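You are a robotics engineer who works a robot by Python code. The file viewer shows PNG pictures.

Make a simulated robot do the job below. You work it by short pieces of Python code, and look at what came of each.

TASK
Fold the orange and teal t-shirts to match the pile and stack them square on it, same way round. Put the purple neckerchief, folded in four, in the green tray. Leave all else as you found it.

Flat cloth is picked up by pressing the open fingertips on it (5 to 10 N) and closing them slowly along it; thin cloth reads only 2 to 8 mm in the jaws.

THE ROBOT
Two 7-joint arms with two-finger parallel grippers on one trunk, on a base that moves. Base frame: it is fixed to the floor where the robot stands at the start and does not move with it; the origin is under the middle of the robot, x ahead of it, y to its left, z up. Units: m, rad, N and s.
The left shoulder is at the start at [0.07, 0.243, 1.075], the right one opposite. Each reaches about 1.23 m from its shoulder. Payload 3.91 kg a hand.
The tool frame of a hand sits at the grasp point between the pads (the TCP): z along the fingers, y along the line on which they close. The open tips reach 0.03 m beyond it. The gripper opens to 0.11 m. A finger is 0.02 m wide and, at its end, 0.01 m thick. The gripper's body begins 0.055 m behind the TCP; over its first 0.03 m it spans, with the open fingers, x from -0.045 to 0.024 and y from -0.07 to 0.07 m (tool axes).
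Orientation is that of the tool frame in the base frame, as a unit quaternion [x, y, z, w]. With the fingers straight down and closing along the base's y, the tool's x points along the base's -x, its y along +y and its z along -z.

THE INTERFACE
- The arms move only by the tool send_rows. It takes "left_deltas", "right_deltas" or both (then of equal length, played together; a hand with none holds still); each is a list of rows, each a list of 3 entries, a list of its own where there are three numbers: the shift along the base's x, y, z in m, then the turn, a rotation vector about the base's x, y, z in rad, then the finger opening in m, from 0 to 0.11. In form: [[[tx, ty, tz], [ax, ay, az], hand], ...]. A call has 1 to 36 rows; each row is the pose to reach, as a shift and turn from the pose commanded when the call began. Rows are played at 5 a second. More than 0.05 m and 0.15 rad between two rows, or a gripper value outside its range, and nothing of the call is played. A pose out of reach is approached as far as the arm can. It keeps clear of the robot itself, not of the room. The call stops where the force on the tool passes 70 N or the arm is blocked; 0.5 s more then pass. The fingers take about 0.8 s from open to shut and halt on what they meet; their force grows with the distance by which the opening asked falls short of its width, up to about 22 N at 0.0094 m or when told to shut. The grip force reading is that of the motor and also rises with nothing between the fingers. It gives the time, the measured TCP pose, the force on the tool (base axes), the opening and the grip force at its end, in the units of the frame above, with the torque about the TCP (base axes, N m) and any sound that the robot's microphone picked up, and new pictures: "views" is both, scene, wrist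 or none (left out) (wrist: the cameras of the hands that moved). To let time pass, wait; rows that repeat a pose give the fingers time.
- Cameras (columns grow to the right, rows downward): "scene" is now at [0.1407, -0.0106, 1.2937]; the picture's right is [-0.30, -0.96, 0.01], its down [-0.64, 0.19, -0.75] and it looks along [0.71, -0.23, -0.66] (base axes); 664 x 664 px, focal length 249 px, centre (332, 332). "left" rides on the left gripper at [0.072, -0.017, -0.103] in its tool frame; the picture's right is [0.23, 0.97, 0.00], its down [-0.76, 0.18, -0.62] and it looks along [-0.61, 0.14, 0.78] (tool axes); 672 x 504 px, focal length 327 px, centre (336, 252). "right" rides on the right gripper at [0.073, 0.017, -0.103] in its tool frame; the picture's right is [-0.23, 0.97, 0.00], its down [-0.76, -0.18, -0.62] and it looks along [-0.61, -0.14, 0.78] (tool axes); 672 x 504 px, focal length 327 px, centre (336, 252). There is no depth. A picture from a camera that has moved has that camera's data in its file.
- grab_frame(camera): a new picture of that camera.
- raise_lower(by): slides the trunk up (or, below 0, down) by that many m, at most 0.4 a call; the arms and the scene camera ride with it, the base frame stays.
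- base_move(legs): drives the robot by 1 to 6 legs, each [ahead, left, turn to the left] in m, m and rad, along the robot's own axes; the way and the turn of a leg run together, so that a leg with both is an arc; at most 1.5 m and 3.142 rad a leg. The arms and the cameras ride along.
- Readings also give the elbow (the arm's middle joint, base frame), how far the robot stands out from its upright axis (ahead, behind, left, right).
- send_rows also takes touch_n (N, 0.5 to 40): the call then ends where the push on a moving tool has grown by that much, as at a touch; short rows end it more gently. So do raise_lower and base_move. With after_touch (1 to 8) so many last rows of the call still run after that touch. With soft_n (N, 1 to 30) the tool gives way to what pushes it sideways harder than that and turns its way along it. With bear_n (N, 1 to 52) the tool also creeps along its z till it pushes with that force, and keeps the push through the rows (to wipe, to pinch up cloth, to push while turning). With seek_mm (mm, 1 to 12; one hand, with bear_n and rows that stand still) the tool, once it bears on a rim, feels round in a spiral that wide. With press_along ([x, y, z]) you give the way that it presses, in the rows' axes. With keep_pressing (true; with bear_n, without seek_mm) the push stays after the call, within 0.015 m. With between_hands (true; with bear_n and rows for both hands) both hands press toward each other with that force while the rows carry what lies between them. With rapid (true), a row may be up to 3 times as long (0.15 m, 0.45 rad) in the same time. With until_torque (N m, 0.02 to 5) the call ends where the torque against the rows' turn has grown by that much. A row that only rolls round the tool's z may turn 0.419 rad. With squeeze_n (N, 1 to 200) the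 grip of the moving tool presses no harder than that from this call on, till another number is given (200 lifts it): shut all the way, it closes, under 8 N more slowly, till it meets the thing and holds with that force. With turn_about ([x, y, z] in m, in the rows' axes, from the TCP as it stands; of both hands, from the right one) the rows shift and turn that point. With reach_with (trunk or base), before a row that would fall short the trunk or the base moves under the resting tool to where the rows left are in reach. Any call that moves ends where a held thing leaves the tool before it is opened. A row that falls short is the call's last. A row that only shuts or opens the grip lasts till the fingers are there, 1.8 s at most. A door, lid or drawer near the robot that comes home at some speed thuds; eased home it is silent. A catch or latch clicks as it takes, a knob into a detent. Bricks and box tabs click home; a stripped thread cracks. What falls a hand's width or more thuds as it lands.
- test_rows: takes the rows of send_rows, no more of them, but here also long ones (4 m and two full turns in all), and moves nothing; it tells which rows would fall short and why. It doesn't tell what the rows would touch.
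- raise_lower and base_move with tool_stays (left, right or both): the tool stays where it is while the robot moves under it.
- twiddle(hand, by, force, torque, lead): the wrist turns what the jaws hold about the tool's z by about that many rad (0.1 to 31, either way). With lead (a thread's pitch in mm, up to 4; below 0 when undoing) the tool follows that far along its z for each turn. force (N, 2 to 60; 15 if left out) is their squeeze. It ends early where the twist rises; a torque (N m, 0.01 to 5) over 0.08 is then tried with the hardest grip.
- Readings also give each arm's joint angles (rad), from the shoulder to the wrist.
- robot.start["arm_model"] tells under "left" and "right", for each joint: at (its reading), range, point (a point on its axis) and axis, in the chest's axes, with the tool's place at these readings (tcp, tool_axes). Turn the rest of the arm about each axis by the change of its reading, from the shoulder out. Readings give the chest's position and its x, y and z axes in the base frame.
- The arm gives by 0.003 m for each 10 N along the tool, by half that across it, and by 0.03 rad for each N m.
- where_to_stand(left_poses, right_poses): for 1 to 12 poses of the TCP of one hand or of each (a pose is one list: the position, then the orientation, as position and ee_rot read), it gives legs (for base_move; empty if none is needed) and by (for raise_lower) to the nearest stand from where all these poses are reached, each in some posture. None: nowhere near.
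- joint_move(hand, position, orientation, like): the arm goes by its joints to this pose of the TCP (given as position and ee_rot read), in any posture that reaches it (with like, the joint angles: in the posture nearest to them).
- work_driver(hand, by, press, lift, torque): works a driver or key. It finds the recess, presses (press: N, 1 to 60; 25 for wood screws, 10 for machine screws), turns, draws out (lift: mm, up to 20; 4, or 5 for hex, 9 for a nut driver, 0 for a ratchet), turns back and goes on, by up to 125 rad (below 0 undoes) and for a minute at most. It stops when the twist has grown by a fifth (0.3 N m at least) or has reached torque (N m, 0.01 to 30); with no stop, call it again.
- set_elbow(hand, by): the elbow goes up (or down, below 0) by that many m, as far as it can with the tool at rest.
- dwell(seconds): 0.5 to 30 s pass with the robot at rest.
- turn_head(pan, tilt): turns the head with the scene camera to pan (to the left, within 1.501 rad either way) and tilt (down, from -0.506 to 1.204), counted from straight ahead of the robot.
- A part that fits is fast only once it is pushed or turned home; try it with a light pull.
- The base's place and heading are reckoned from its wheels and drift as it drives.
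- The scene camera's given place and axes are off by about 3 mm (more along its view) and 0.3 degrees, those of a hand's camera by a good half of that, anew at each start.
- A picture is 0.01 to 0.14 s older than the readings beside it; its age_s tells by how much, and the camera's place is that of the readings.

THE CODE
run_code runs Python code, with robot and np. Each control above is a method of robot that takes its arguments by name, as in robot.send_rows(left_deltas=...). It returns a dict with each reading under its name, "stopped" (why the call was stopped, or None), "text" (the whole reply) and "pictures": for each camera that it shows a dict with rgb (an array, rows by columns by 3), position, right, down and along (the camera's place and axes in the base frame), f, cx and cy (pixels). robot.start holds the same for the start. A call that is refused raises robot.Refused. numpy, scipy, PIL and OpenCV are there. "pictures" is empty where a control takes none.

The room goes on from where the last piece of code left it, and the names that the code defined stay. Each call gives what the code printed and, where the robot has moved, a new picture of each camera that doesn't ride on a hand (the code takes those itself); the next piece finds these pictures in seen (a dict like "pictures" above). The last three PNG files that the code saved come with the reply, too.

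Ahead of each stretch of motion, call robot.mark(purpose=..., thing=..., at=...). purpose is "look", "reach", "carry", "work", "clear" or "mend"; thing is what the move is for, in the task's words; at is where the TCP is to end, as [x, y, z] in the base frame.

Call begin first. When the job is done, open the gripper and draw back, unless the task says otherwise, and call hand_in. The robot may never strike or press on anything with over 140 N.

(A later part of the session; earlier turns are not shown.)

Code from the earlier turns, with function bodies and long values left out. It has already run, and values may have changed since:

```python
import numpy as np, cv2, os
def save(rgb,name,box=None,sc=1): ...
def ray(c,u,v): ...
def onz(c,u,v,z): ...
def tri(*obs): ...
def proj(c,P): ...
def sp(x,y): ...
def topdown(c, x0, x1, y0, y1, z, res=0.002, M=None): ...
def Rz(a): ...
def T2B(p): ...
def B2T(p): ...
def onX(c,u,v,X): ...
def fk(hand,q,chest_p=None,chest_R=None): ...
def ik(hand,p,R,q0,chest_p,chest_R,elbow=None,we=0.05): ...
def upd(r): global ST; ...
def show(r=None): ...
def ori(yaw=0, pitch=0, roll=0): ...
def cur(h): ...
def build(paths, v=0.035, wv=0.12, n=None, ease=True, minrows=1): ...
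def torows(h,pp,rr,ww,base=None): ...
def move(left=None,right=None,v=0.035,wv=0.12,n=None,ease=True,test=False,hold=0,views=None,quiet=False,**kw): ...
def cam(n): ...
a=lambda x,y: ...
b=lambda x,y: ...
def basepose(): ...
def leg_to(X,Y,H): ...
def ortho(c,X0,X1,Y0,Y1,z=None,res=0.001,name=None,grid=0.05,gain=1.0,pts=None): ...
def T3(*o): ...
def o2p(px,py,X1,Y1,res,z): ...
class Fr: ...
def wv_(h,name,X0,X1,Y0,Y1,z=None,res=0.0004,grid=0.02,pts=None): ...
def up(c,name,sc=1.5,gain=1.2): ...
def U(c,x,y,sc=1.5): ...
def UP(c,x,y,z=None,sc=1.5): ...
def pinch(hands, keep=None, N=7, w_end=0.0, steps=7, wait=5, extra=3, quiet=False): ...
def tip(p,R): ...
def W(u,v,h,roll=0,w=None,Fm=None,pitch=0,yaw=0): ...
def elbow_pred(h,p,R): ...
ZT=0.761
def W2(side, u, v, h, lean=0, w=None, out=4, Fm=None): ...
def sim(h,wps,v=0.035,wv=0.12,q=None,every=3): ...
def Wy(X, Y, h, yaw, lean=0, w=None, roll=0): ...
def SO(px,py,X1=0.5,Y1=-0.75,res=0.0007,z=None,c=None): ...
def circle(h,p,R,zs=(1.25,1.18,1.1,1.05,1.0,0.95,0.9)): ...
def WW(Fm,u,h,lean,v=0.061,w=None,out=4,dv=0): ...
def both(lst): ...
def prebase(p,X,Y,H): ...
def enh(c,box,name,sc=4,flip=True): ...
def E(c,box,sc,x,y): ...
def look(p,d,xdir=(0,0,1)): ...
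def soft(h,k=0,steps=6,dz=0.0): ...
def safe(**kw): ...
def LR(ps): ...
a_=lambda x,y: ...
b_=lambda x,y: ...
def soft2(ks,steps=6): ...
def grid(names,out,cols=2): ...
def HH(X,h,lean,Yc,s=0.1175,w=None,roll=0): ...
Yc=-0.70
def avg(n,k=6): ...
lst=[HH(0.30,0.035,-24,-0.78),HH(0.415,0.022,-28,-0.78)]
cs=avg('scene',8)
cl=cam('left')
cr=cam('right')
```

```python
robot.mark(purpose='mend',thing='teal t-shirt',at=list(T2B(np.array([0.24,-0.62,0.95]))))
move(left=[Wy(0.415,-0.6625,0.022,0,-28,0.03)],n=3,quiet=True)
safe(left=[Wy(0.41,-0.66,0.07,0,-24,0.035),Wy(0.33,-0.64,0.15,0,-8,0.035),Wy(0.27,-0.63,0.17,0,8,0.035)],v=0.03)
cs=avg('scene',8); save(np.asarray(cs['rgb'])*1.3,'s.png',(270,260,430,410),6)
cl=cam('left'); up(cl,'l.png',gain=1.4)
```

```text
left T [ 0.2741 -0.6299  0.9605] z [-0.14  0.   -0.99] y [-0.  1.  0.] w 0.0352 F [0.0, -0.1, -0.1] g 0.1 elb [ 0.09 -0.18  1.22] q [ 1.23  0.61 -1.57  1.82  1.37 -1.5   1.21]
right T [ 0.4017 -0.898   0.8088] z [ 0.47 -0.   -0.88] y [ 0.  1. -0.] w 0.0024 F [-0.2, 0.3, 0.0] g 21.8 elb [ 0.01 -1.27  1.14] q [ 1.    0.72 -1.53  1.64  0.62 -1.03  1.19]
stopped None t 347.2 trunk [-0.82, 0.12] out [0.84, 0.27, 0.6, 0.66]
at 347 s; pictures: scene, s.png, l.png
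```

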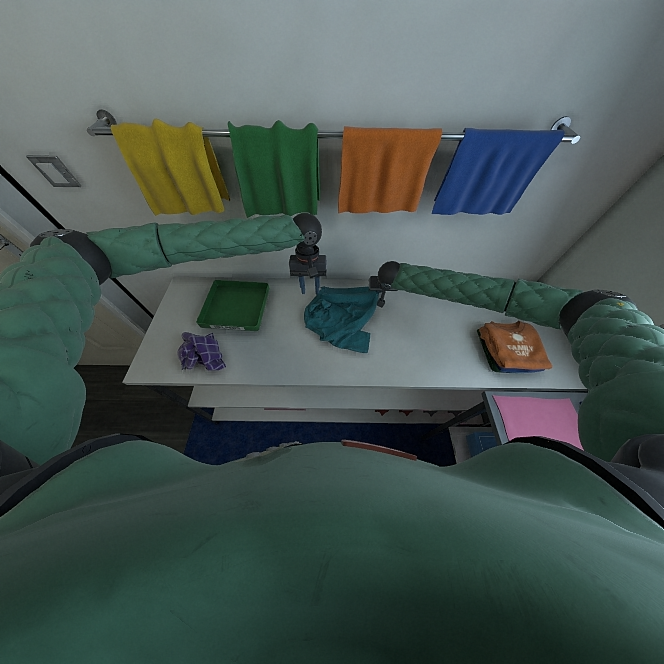

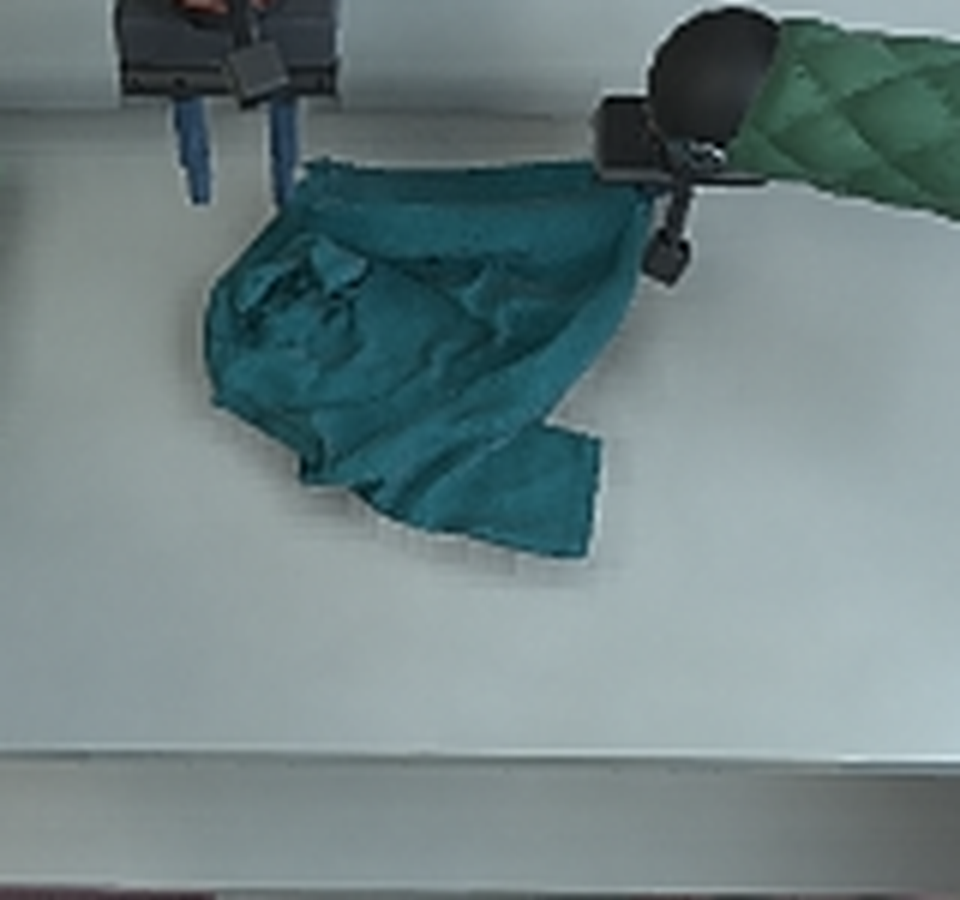

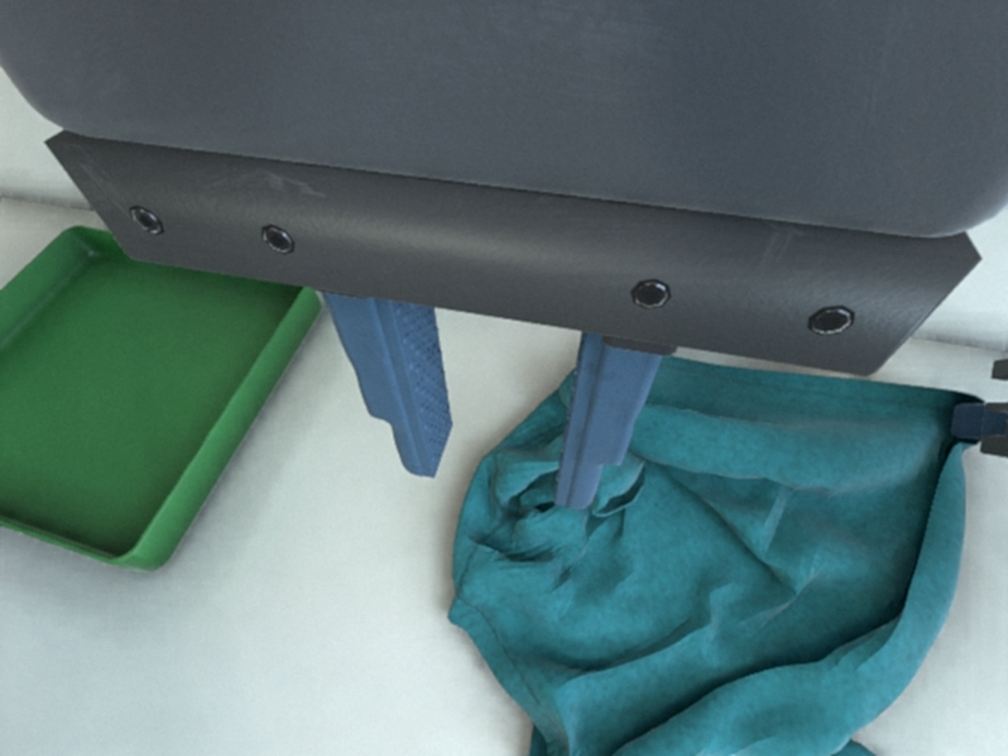

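```python
cl=avg('left',6)
enh(cl,(285,225,485,504),'l.png',4.5)
ortho(cs,0.08,0.48,-0.98,-0.50,ZT+0.01,0.0005,'o.png',gain=1.5)
```

```text
at 347 s; pictures: l.png, o.png
```

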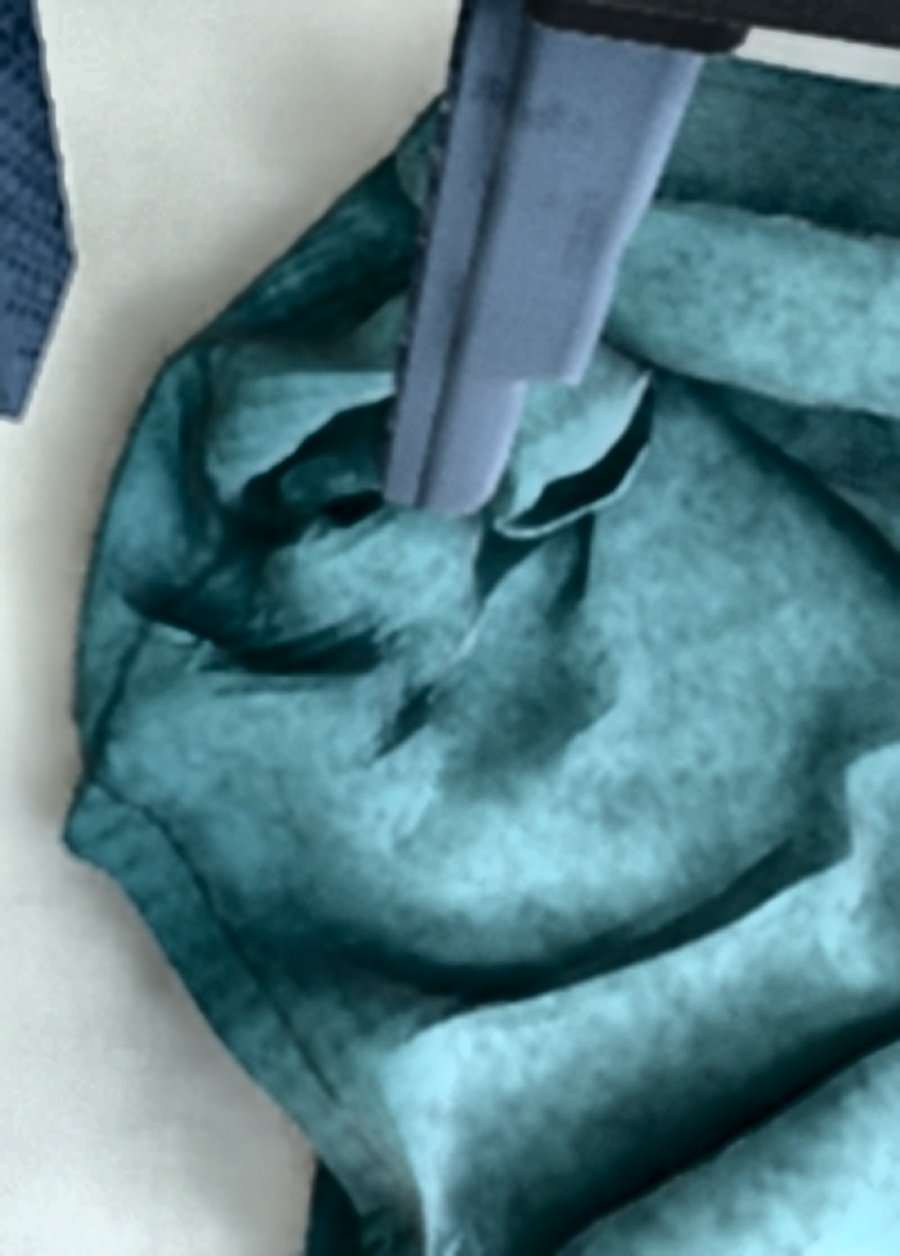

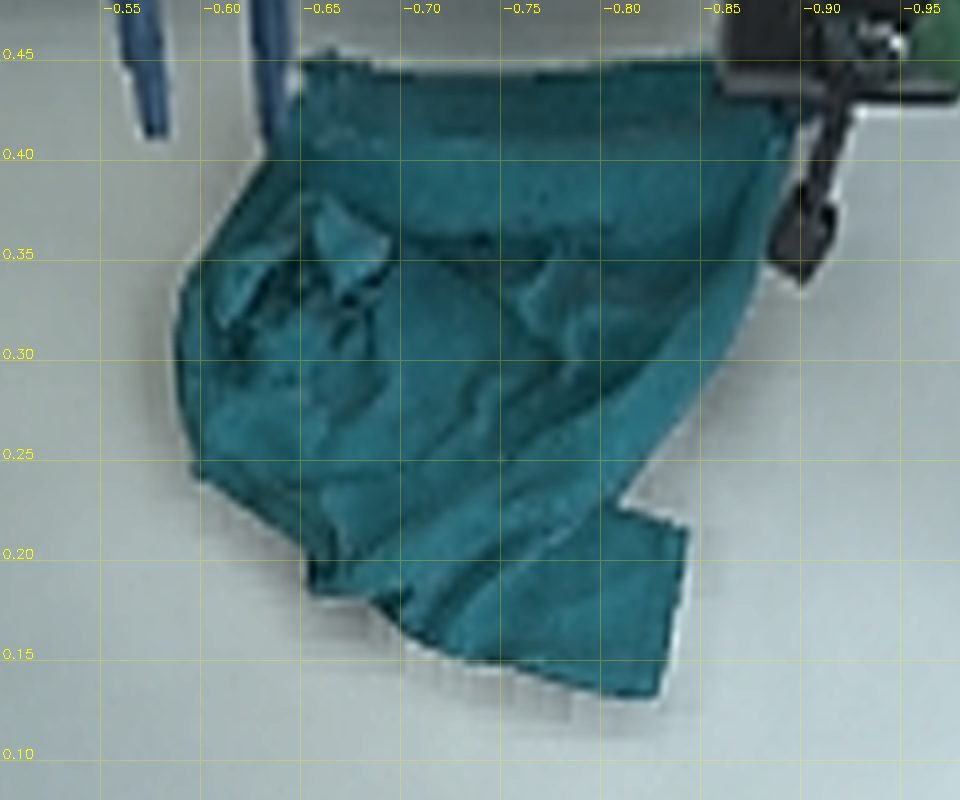

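```python
robot.mark(purpose='reach',thing='teal t-shirt hem corner',at=list(T2B(np.array([0.40,-0.645,0.80]))))
safe(left=[Wy(0.375,-0.645,0.085,0,-14,0.05)],v=0.03)
cl2=avg('left',6); up(cl2,'l.png',gain=1.4); enh(cl2,(230,240,480,480),'e.png',4)
```

```text
left T [ 0.3678 -0.6453  0.8746] z [ 0.24  0.   -0.97] y [-0.  1.  0.] w 0.051 F [-0.2, 0.0, -0.4] g 0.1 elb [ 0.1  -0.21  1.19] q [ 1.18  0.54 -1.65  1.66  0.97 -1.25  1.25]
right T [ 0.4015 -0.8982  0.8089] z [ 0.47 -0.   -0.88] y [ 0.  1. -0.] w 0.0024 F [0.1, -0.1, -0.2] g 22.0 elb [ 0.01 -1.27  1.14] q [ 1.    0.72 -1.53  1.64  0.62 -1.03  1.19]
stopped None t 348.8 trunk [-0.82, 0.12] out [0.84, 0.27, 0.57, 0.66]
at 349 s; pictures: scene, l.png, e.png
```

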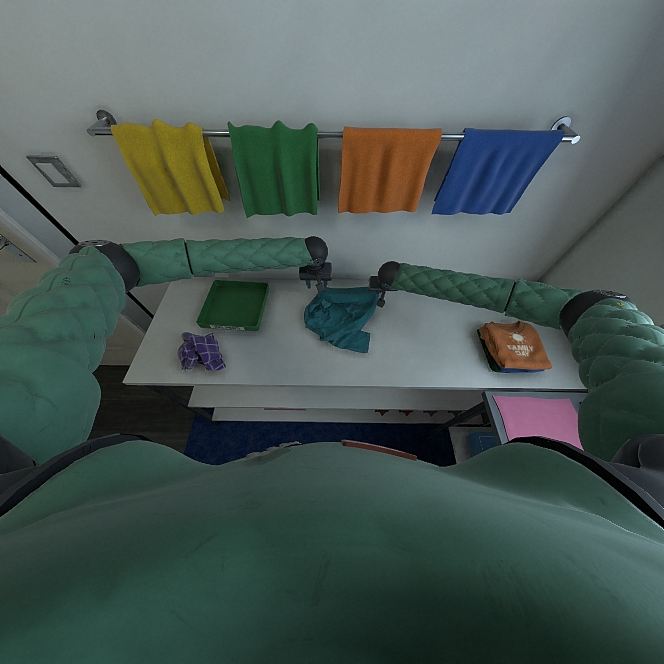

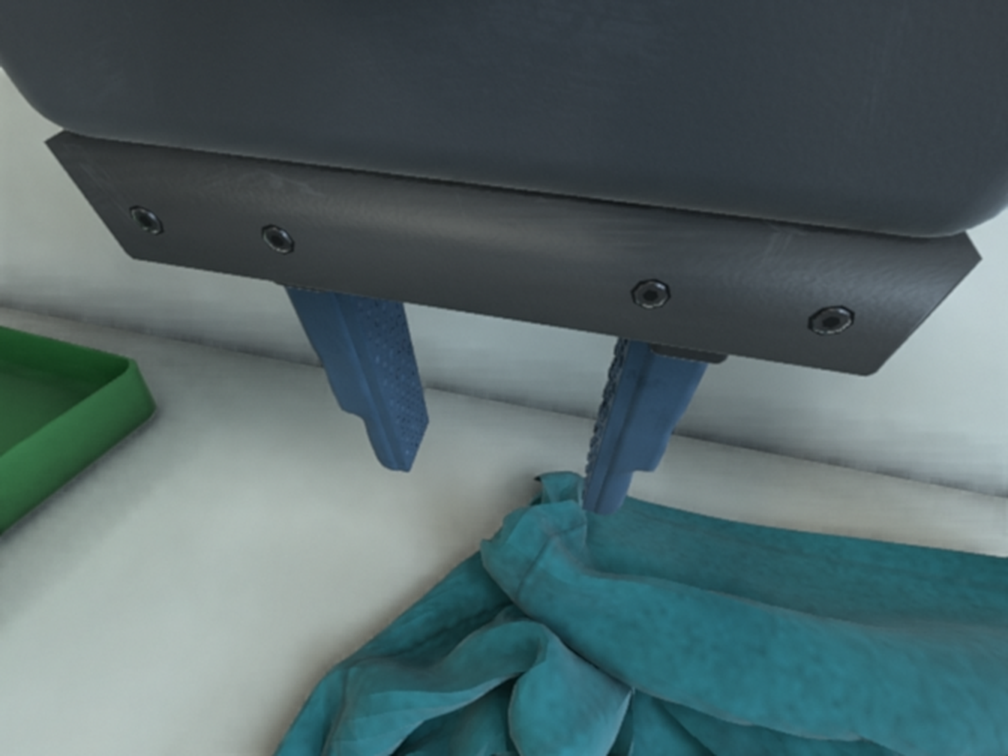

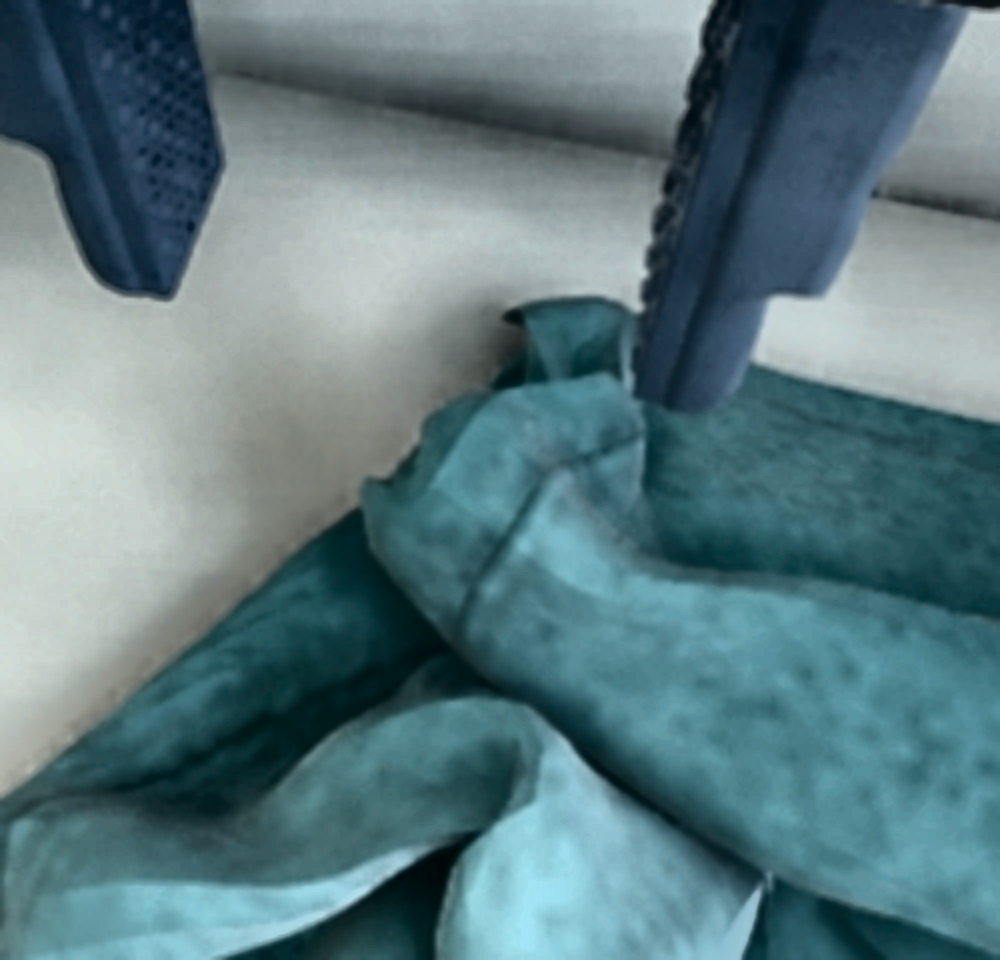

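```python
b2=(230,240,480,480); b1=(285,225,485,504)
print('corner',T3(E(cl2,b2,4,365,485),E(cl,b1,4.5,398,155)))
print('cuff corner',T3(E(cl2,b2,4,768,877),E(cl,b1,4.5,648,372)))
print('shoulder',T3(E(cl2,b2,4,15,820),E(cl,b1,4.5,205,345)))
for n,p in dict(corner=(365,485),top=(610,380),st1=(460,640),st2=(555,470),old=(570,300),edge=(200,640),hem=(900,400)).items():
    print(n,[B2T(onz(*E(cl2,b2,4,*p),ZT+h)).round(3) for h in(0.005,0.02,0.035)])
for n,p in dict(collar=(65,835),sh=(170,360),cuffa=(500,525)).items():
    print(n,[B2T(onz(*E(cl,b1,4.5,*p),ZT+h)).round(3) for h in(0.005,0.02,0.035)])
```

```text
corner (array([ 0.3778, -0.6389,  0.7959]), 0.0005)
cuff corner (array([ 0.3508, -0.7003,  0.7707]), 0.0012)
shoulder (array([ 0.3335, -0.6053,  0.7754]), 0.0002)
corner [array([ 0.398, -0.635,  0.766]), array([ 0.388, -0.637,  0.781]), array([ 0.378, -0.639,  0.796])]
top [array([ 0.43 , -0.672,  0.766]), array([ 0.418, -0.672,  0.781]), array([ 0.406, -0.671,  0.796])]
st1 [array([ 0.375, -0.655,  0.766]), array([ 0.368, -0.656,  0.781]), array([ 0.36 , -0.657,  0.796])]
st2 [array([ 0.409, -0.665,  0.766]), array([ 0.398, -0.665,  0.781]), array([ 0.388, -0.665,  0.796])]
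old [array([ 0.447, -0.663,  0.766]), array([ 0.433, -0.663,  0.781]), array([ 0.42 , -0.663,  0.796])]
edge [array([ 0.366, -0.618,  0.766]), array([ 0.359, -0.621,  0.781]), array([ 0.351, -0.625,  0.796])]
hem [array([ 0.439, -0.724,  0.766]), array([ 0.426, -0.719,  0.781]), array([ 0.414, -0.715,  0.796])]
collar [array([ 0.235, -0.601,  0.766]), array([ 0.234, -0.603,  0.781]), array([ 0.233, -0.606,  0.796])]
sh [array([ 0.332, -0.597,  0.766]), array([ 0.327, -0.6  ,  0.781]), array([ 0.321, -0.602,  0.796])]
cuffa [array([ 0.311, -0.673,  0.766]), array([ 0.307, -0.672,  0.781]), array([ 0.302, -0.671,  0.796])]
at 349 s; pictures: none, as the robot has not moved
```

```python
safe(left=[Wy(0.391,-0.654,0.052,-45,-16,0.04)],v=0.03,wv=0.13)
cl3=avg('left',6); up(cl3,'l.png',gain=1.4); enh(cl3,(230,240,480,480),'e.png',4)
```

```text
left T [ 0.3824 -0.6535  0.8421] z [ 0.27 -0.01 -0.96] y [0.68 0.7  0.19] w 0.0398 F [-0.3, 0.1, -0.4] g 0.1 elb [ 0.12 -0.23  1.22] q [ 1.26  0.49 -1.8   1.59  0.97 -1.11  0.52]
right T [ 0.4017 -0.8982  0.8086] z [ 0.47 -0.   -0.88] y [ 0.  1. -0.] w 0.0024 F [0.1, -0.1, -0.2] g 22.0 elb [ 0.01 -1.27  1.14] q [ 1.    0.72 -1.54  1.64  0.62 -1.03  1.19]
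stopped None t 350.7 trunk [-0.82, 0.12] out [0.84, 0.27, 0.55, 0.66]
at 351 s; pictures: scene, l.png, e.png
```

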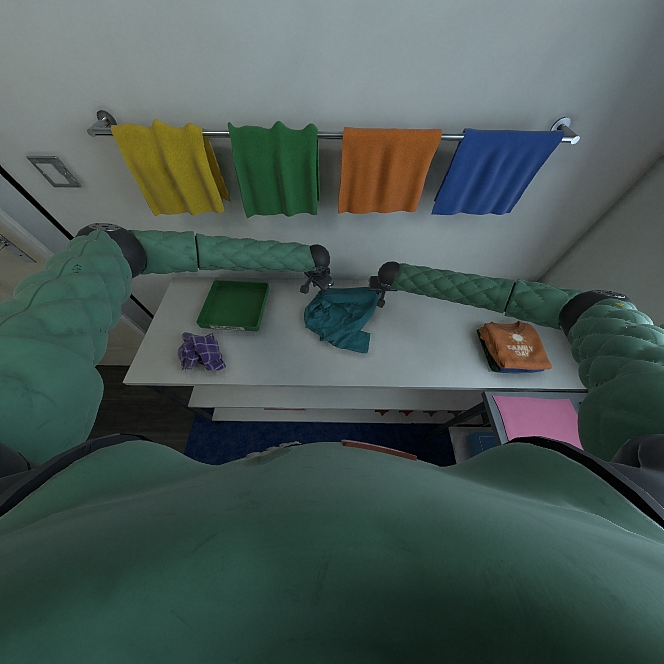

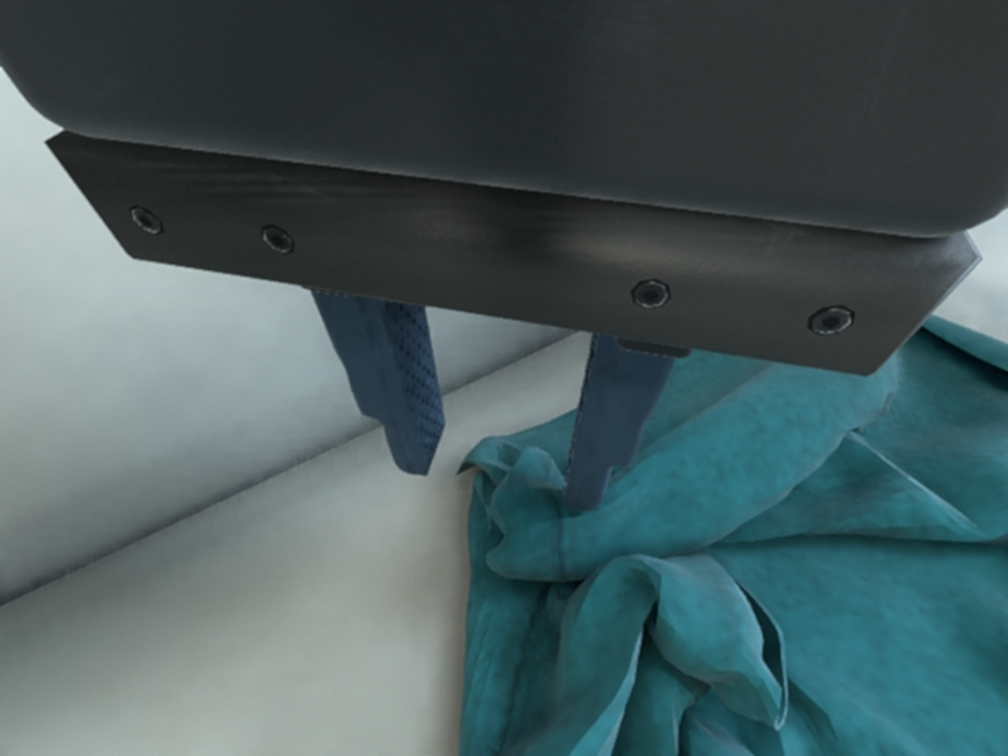

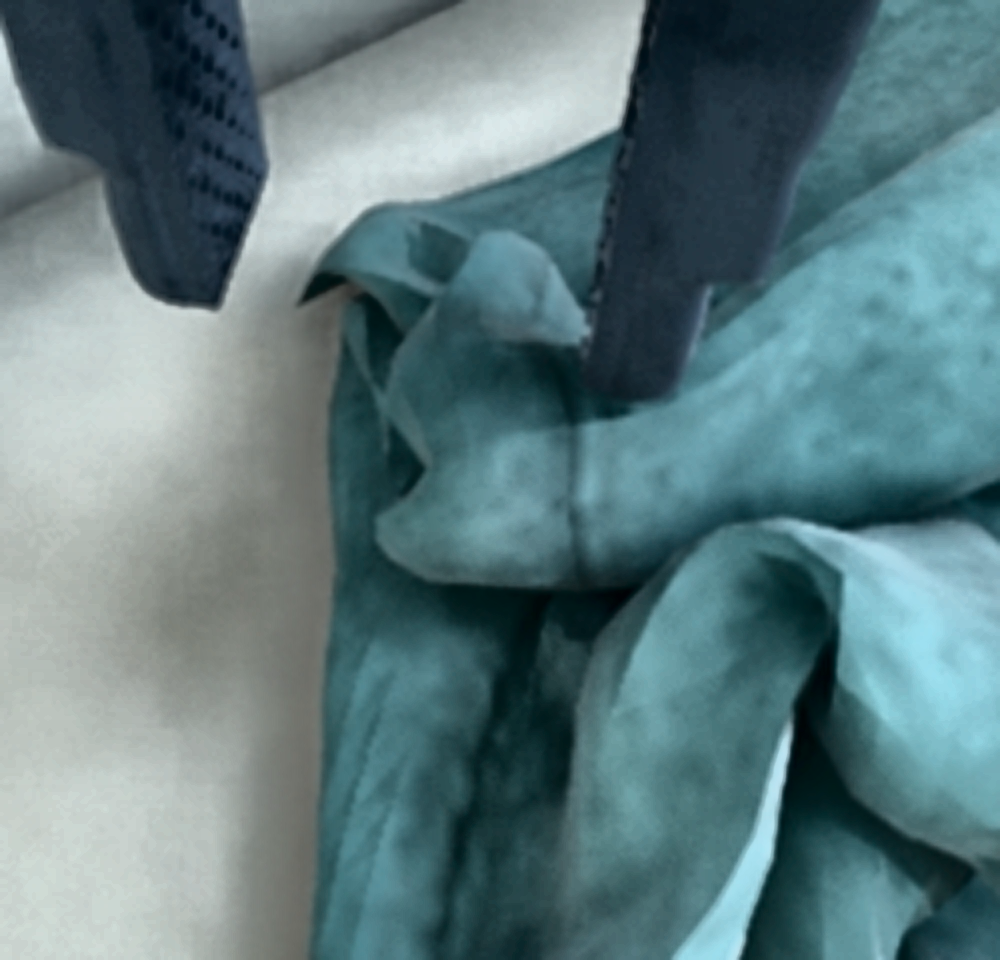

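```python
for n,a,b in[('corner',(378,518),(365,485)),('stb',(585,585),(460,640)),('top',(500,232),(610,380)),('oldtip',(303,302),(505,320)),('sleevetop',(830,600),(535,745)),('st2',(575,425),(520,530))]:
    print(n,T3(E(cl3,b2,4,*a),E(cl2,b2,4,*b)))
```

```text
corner (array([ 0.3818, -0.6383,  0.7903]), 0.0002)
stb (array([ 0.3671, -0.656 ,  0.78  ]), 0.0009)
top (array([ 0.4022, -0.6706,  0.8001]), 0.0)
oldtip (array([ 0.4361, -0.6515,  0.7692]), 0.0001)
sleevetop (array([ 0.342 , -0.6671,  0.8049]), 0.0028)
st2 (array([ 0.3746, -0.6615,  0.7979]), 0.001)
at 351 s; pictures: none, as the robot has not moved
```

```python
print([ (round(j['range'][0],2),round(j['range'][1],2)) for j in robot.start['arm_model']['left']['joints']] if 'joints' in robot.start['arm_model']['left'] else robot.start['arm_model']['left'].keys())
safe(left=[Wy(0.384,-0.648,0.042,-72,-10,0.04),Wy(0.383,-0.648,0.019,-75,-9,0.04)],v=0.02,wv=0.13,quiet=True)
c=avg('left',3); enh(c,(200,200,480,460),'e.png',3.5)
soft('left',0,6); show()
safe(left=[Wy(0.385,-0.64,0.05,-85,-14),Wy(0.375,-0.635,0.10,-110,-16)],v=0.02,wv=0.12)
cl=avg('left',3); up(cl,'l.png',gain=1.4)
cs=avg('scene',8); save(np.asarray(cs['rgb'])*1.3,'s.png',(270,240,430,390),6)
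```

```text
dict_keys(['at', 'range', 'point', 'axis', 'slides', 'tcp', 'tool_axes'])
left T [ 0.3788 -0.6484  0.81  ] z [ 0.16  0.   -0.99] y [0.95 0.26 0.16] w 0.0024 F [-0.1, -0.5, 0.1] g 21.8 elb [ 0.13 -0.25  1.22] q [ 1.29  0.45 -1.89  1.52  1.14 -1.07 -0.06]
right T [ 0.4016 -0.8983  0.8087] z [ 0.47 -0.   -0.88] y [ 0.  1. -0.] w 0.0024 F [0.0, -0.3, -0.3] g 21.5 elb [ 0.01 -1.27  1.14] q [ 1.    0.72 -1.53  1.64  0.62 -1.03  1.19]
stopped None t 359.9 trunk [-0.82, 0.12] out [0.85, 0.27, 0.54, 0.66]
left T [ 0.3667 -0.6357  0.8893] z [ 0.27  0.   -0.96] y [ 0.91 -0.34  0.25] w 0.0024 F [0.6, -1.0, -1.0] g 22.1 elb [ 0.13 -0.22  1.3 ] q [ 1.44  0.51 -1.97  1.7   1.07 -1.06 -0.52]
right T [ 0.4016 -0.898   0.8089] z [ 0.47 -0.   -0.88] y [ 0.  1. -0.] w 0.0024 F [-0.5, 0.7, 0.2] g 21.9 elb [ 0.01 -1.27  1.14] q [ 1.    0.72 -1.54  1.64  0.62 -1.03  1.19]
stopped None t 361.8 trunk [-0.82, 0.12] out [0.84, 0.27, 0.57, 0.66]
at 362 s; pictures: scene, e.png, l.png, s.png
```

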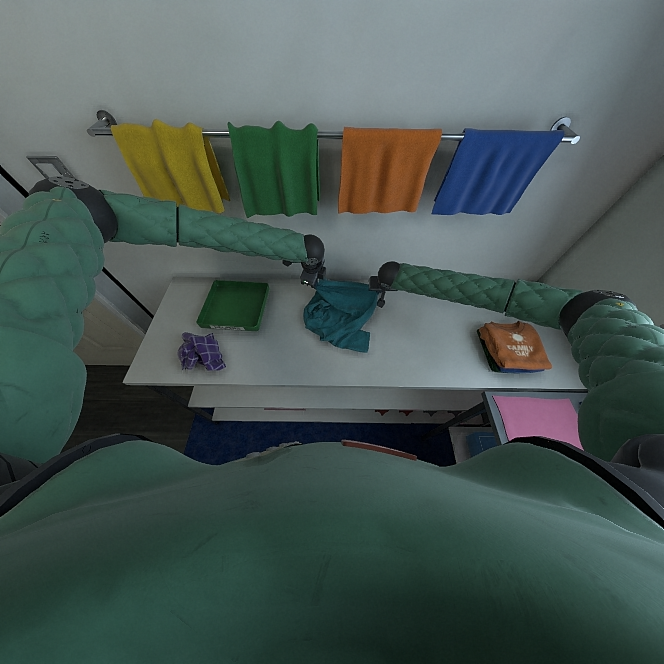

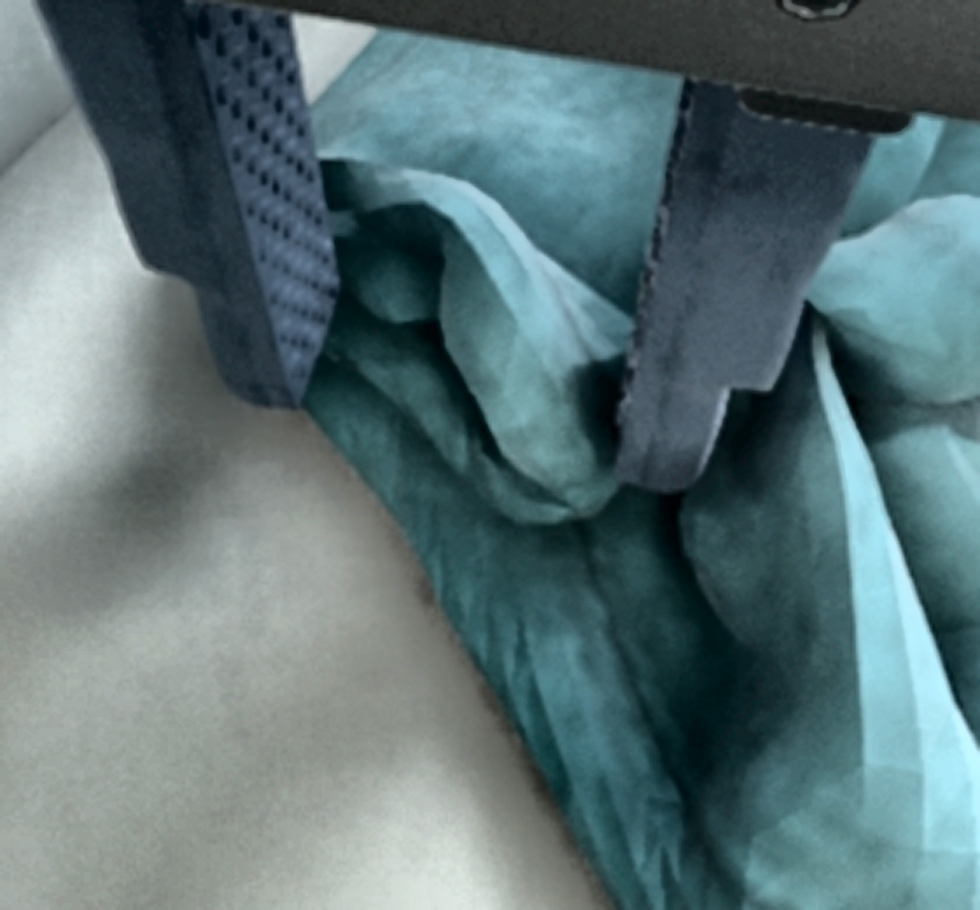

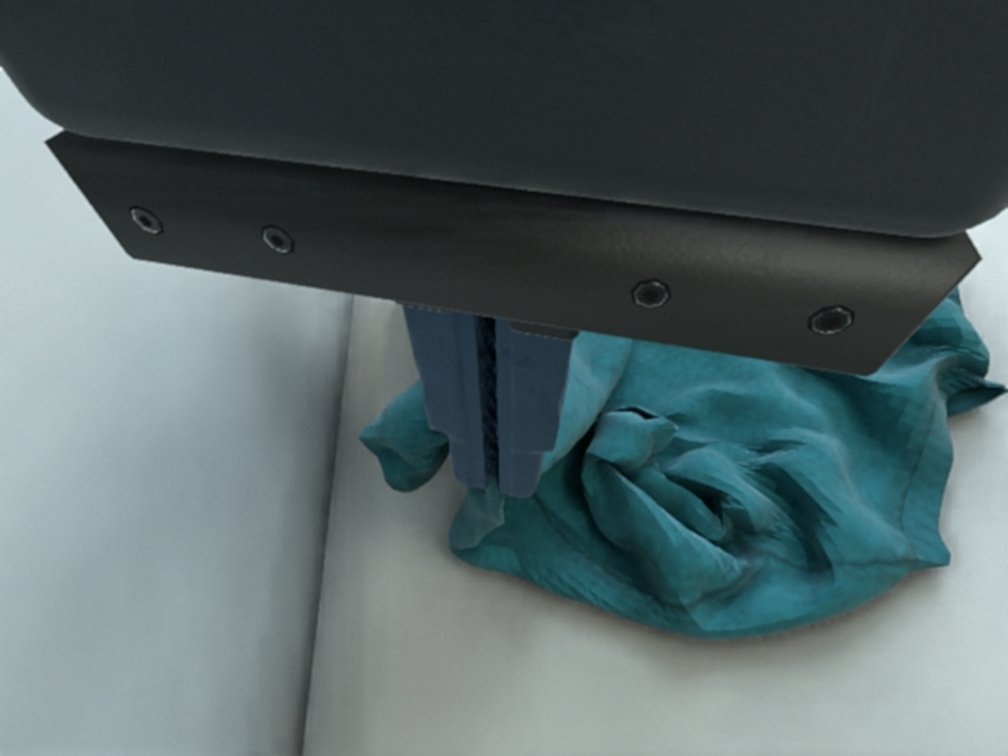

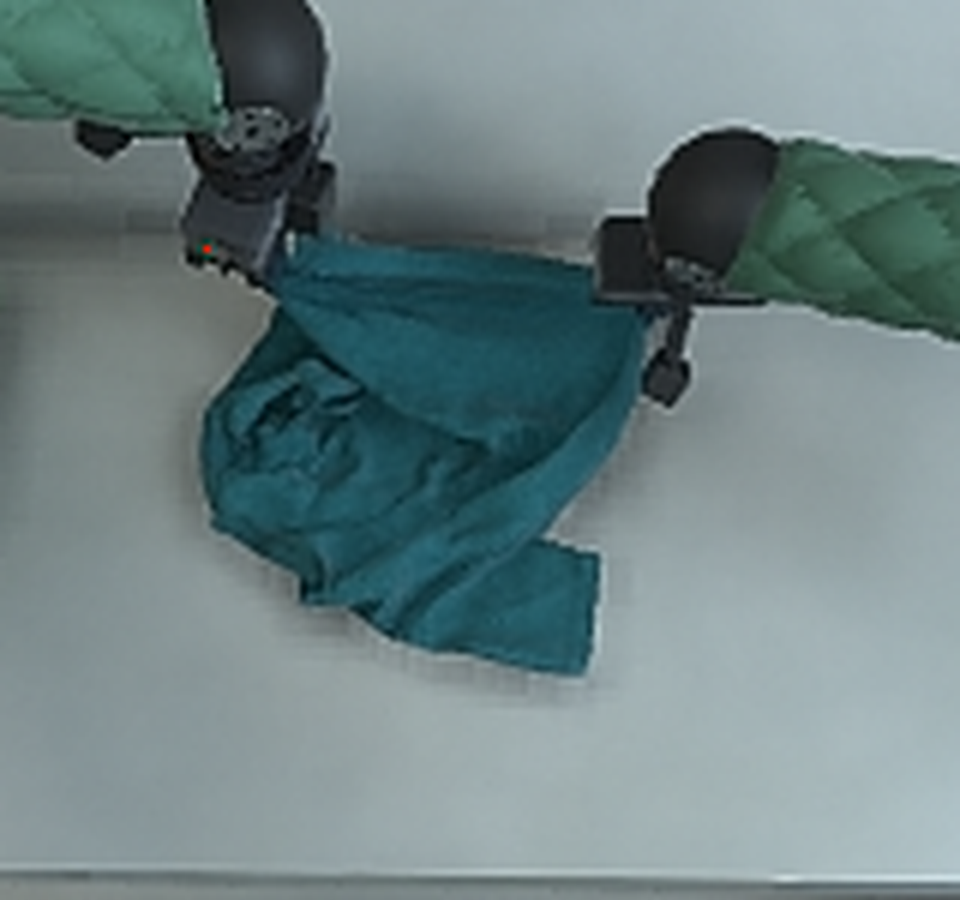

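```python
def HL(X,h,lean,Yc,s=0.134,yl=-120,w=None): return Wy(X,Yc+s,h,yl,lean,w),Wy(X,Yc-s,h,0,lean,w)
robot.mark(purpose='carry',thing='teal t-shirt',at=list(T2B(np.array([0.07,-0.74,1.19]))))
lst=[HL(0.33,0.16,-14,-0.765),HL(0.24,0.29,-6,-0.75),HL(0.15,0.39,0,-0.735),HL(0.07,0.42,6,-0.72)]
safe(**both(lst),v=0.035)
cs=avg('scene',6); save(np.asarray(cs['rgb'])*1.3,'s.png',(230,240,450,400),4.5)
cl=cam('left'); cr=cam('right'); up(cl,'l.png'); up(cr,'r.png')
```

```text
left T [ 0.0727 -0.585   1.2112] z [-0.11 -0.01 -0.99] y [ 0.86 -0.5  -0.09] w 0.0024 F [0.2, -0.3, -0.4] g 22.3 elb [ 0.03 -0.09  1.48] q [ 1.84  0.81 -1.8   2.39  1.78 -1.41 -0.56]
right T [ 0.073  -0.8533  1.2111] z [-0.1  -0.   -0.99] y [-0.  1. -0.] w 0.0024 F [0.0, 0.1, 0.0] g 22.2 elb [ 0.01 -1.34  1.31] q [ 1.37  0.89 -1.29  2.41  1.68 -1.75  1.52]
stopped None t 366.6 trunk [-0.82, 0.12] out [0.57, 0.27, 0.7, 0.73]
at 368 s; pictures: scene, s.png, l.png, r.png
```

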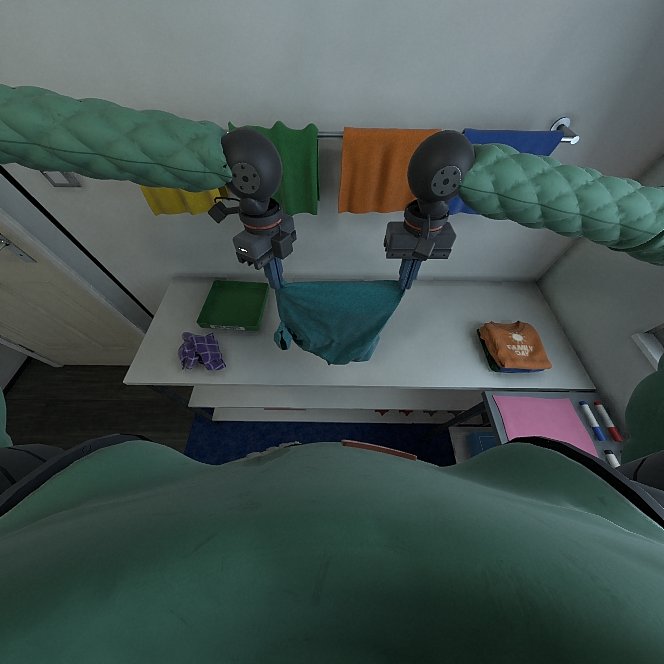

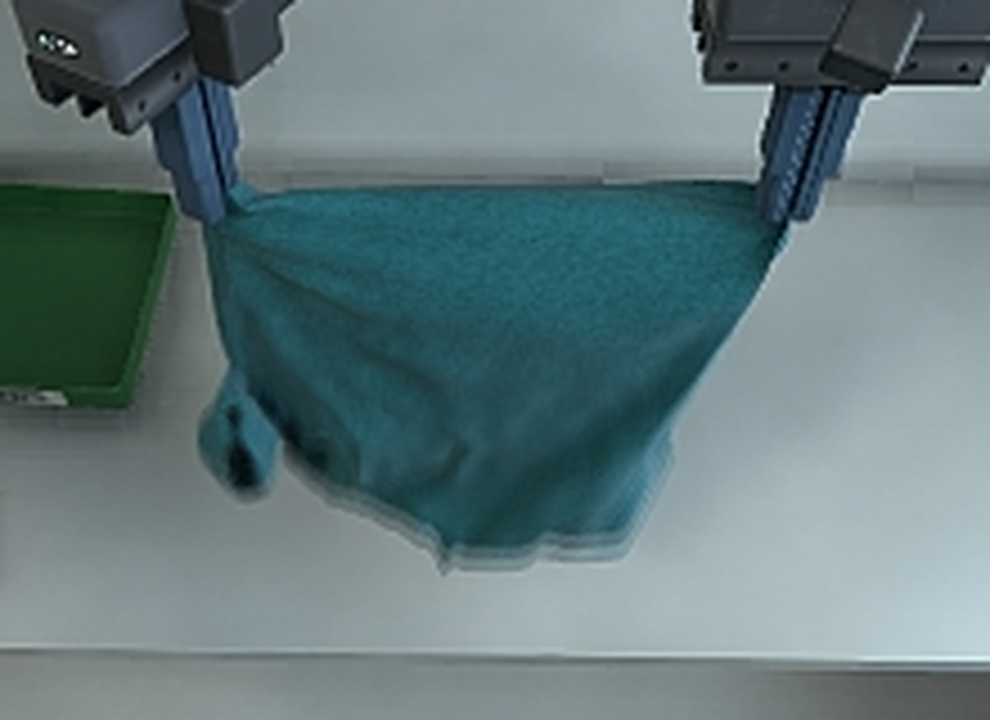

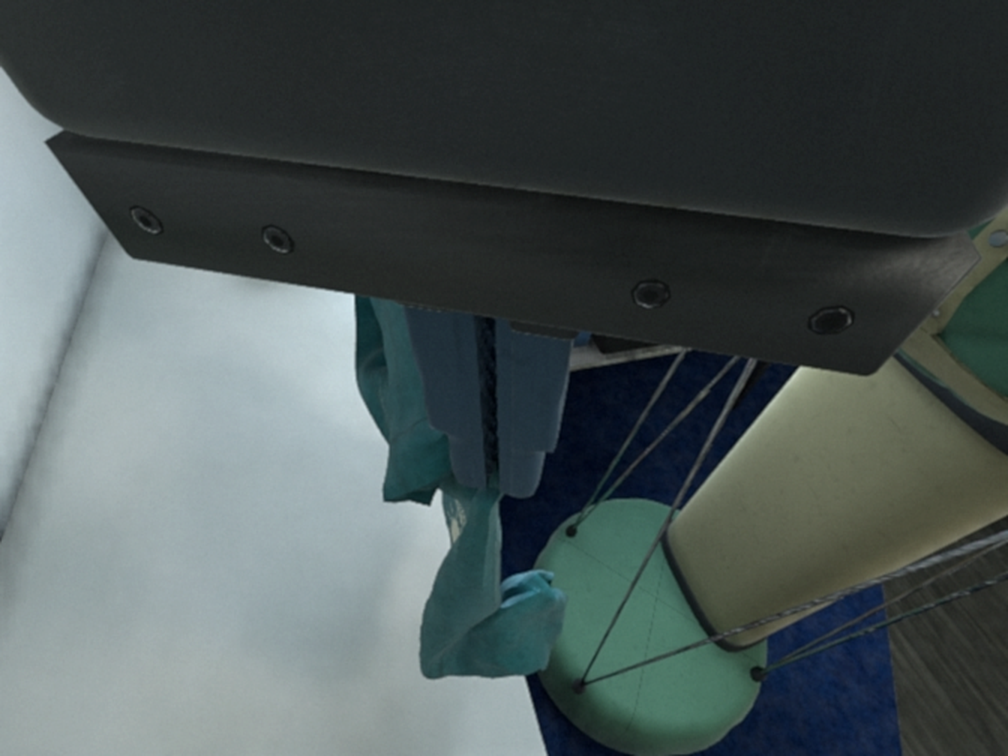

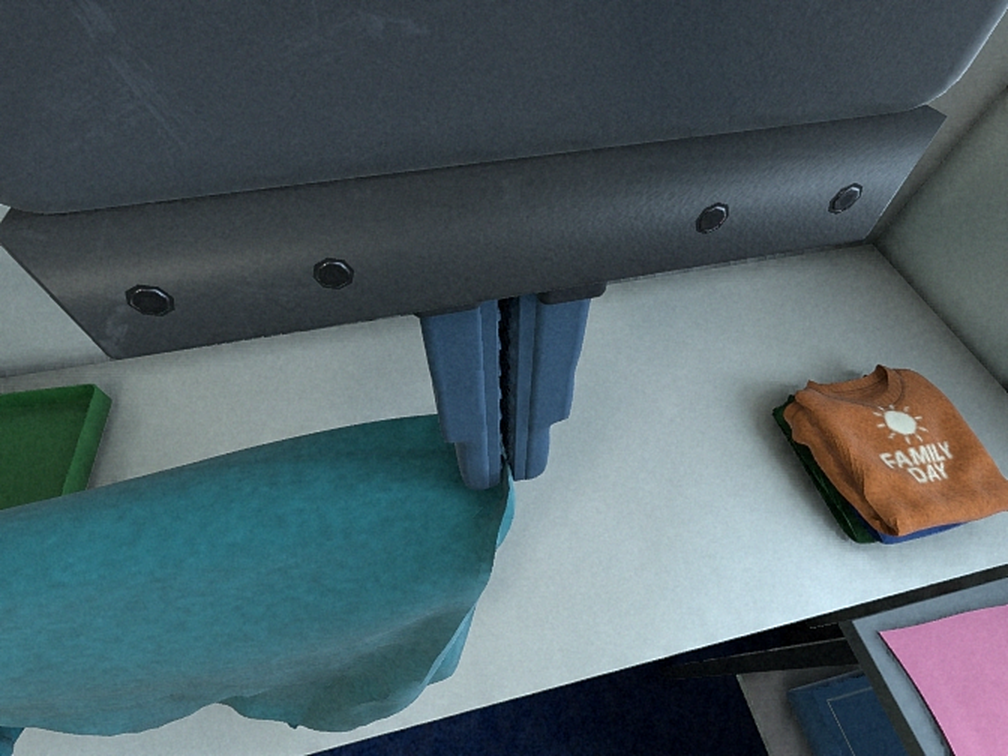

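```python
robot.mark(purpose='carry',thing='teal t-shirt',at=list(T2B(np.array([0.40,-0.78,0.81]))))
Yc=-0.69
lst=[HL(0.0,0.405,17,Yc-0.01),HL(-0.05,0.30,20,Yc),HL(-0.055,0.18,14,Yc-0.04),HL(-0.01,0.10,0,-0.77),HL(0.10,0.055,-14,-0.775),HL(0.22,0.04,-20,-0.775)]
safe(**both(lst),v=0.026,wv=0.1)
cs=avg('scene',6); save(np.asarray(cs['rgb'])*1.3,'s.png',(250,280,450,440),5)
cl=cam('left'); cr=cam('right'); up(cl,'l.png'); up(cr,'r.png')
```

```text
left T [ 0.2093 -0.6415  0.8286] z [ 0.34  0.   -0.94] y [ 0.81 -0.5   0.3 ] w 0.0024 F [0.0, -0.7, -0.3] g 22.0 elb [ 0.12 -0.21  1.26] q [ 1.38  0.53 -2.12  1.97  0.71 -1.12 -0.3 ]
right T [ 0.2094 -0.9098  0.8291] z [ 0.34  0.   -0.94] y [0.   1.   0.01] w 0.0024 F [-0.6, 0.0, 0.4] g 22.3 elb [-0.05 -1.35  1.17] q [ 0.97  0.91 -1.62  2.04  0.63 -1.18  1.35]
stopped None t 375.6 trunk [-0.82, 0.12] out [0.67, 0.27, 0.58, 0.73]
at 376 s; pictures: scene, s.png, l.png, r.png
```

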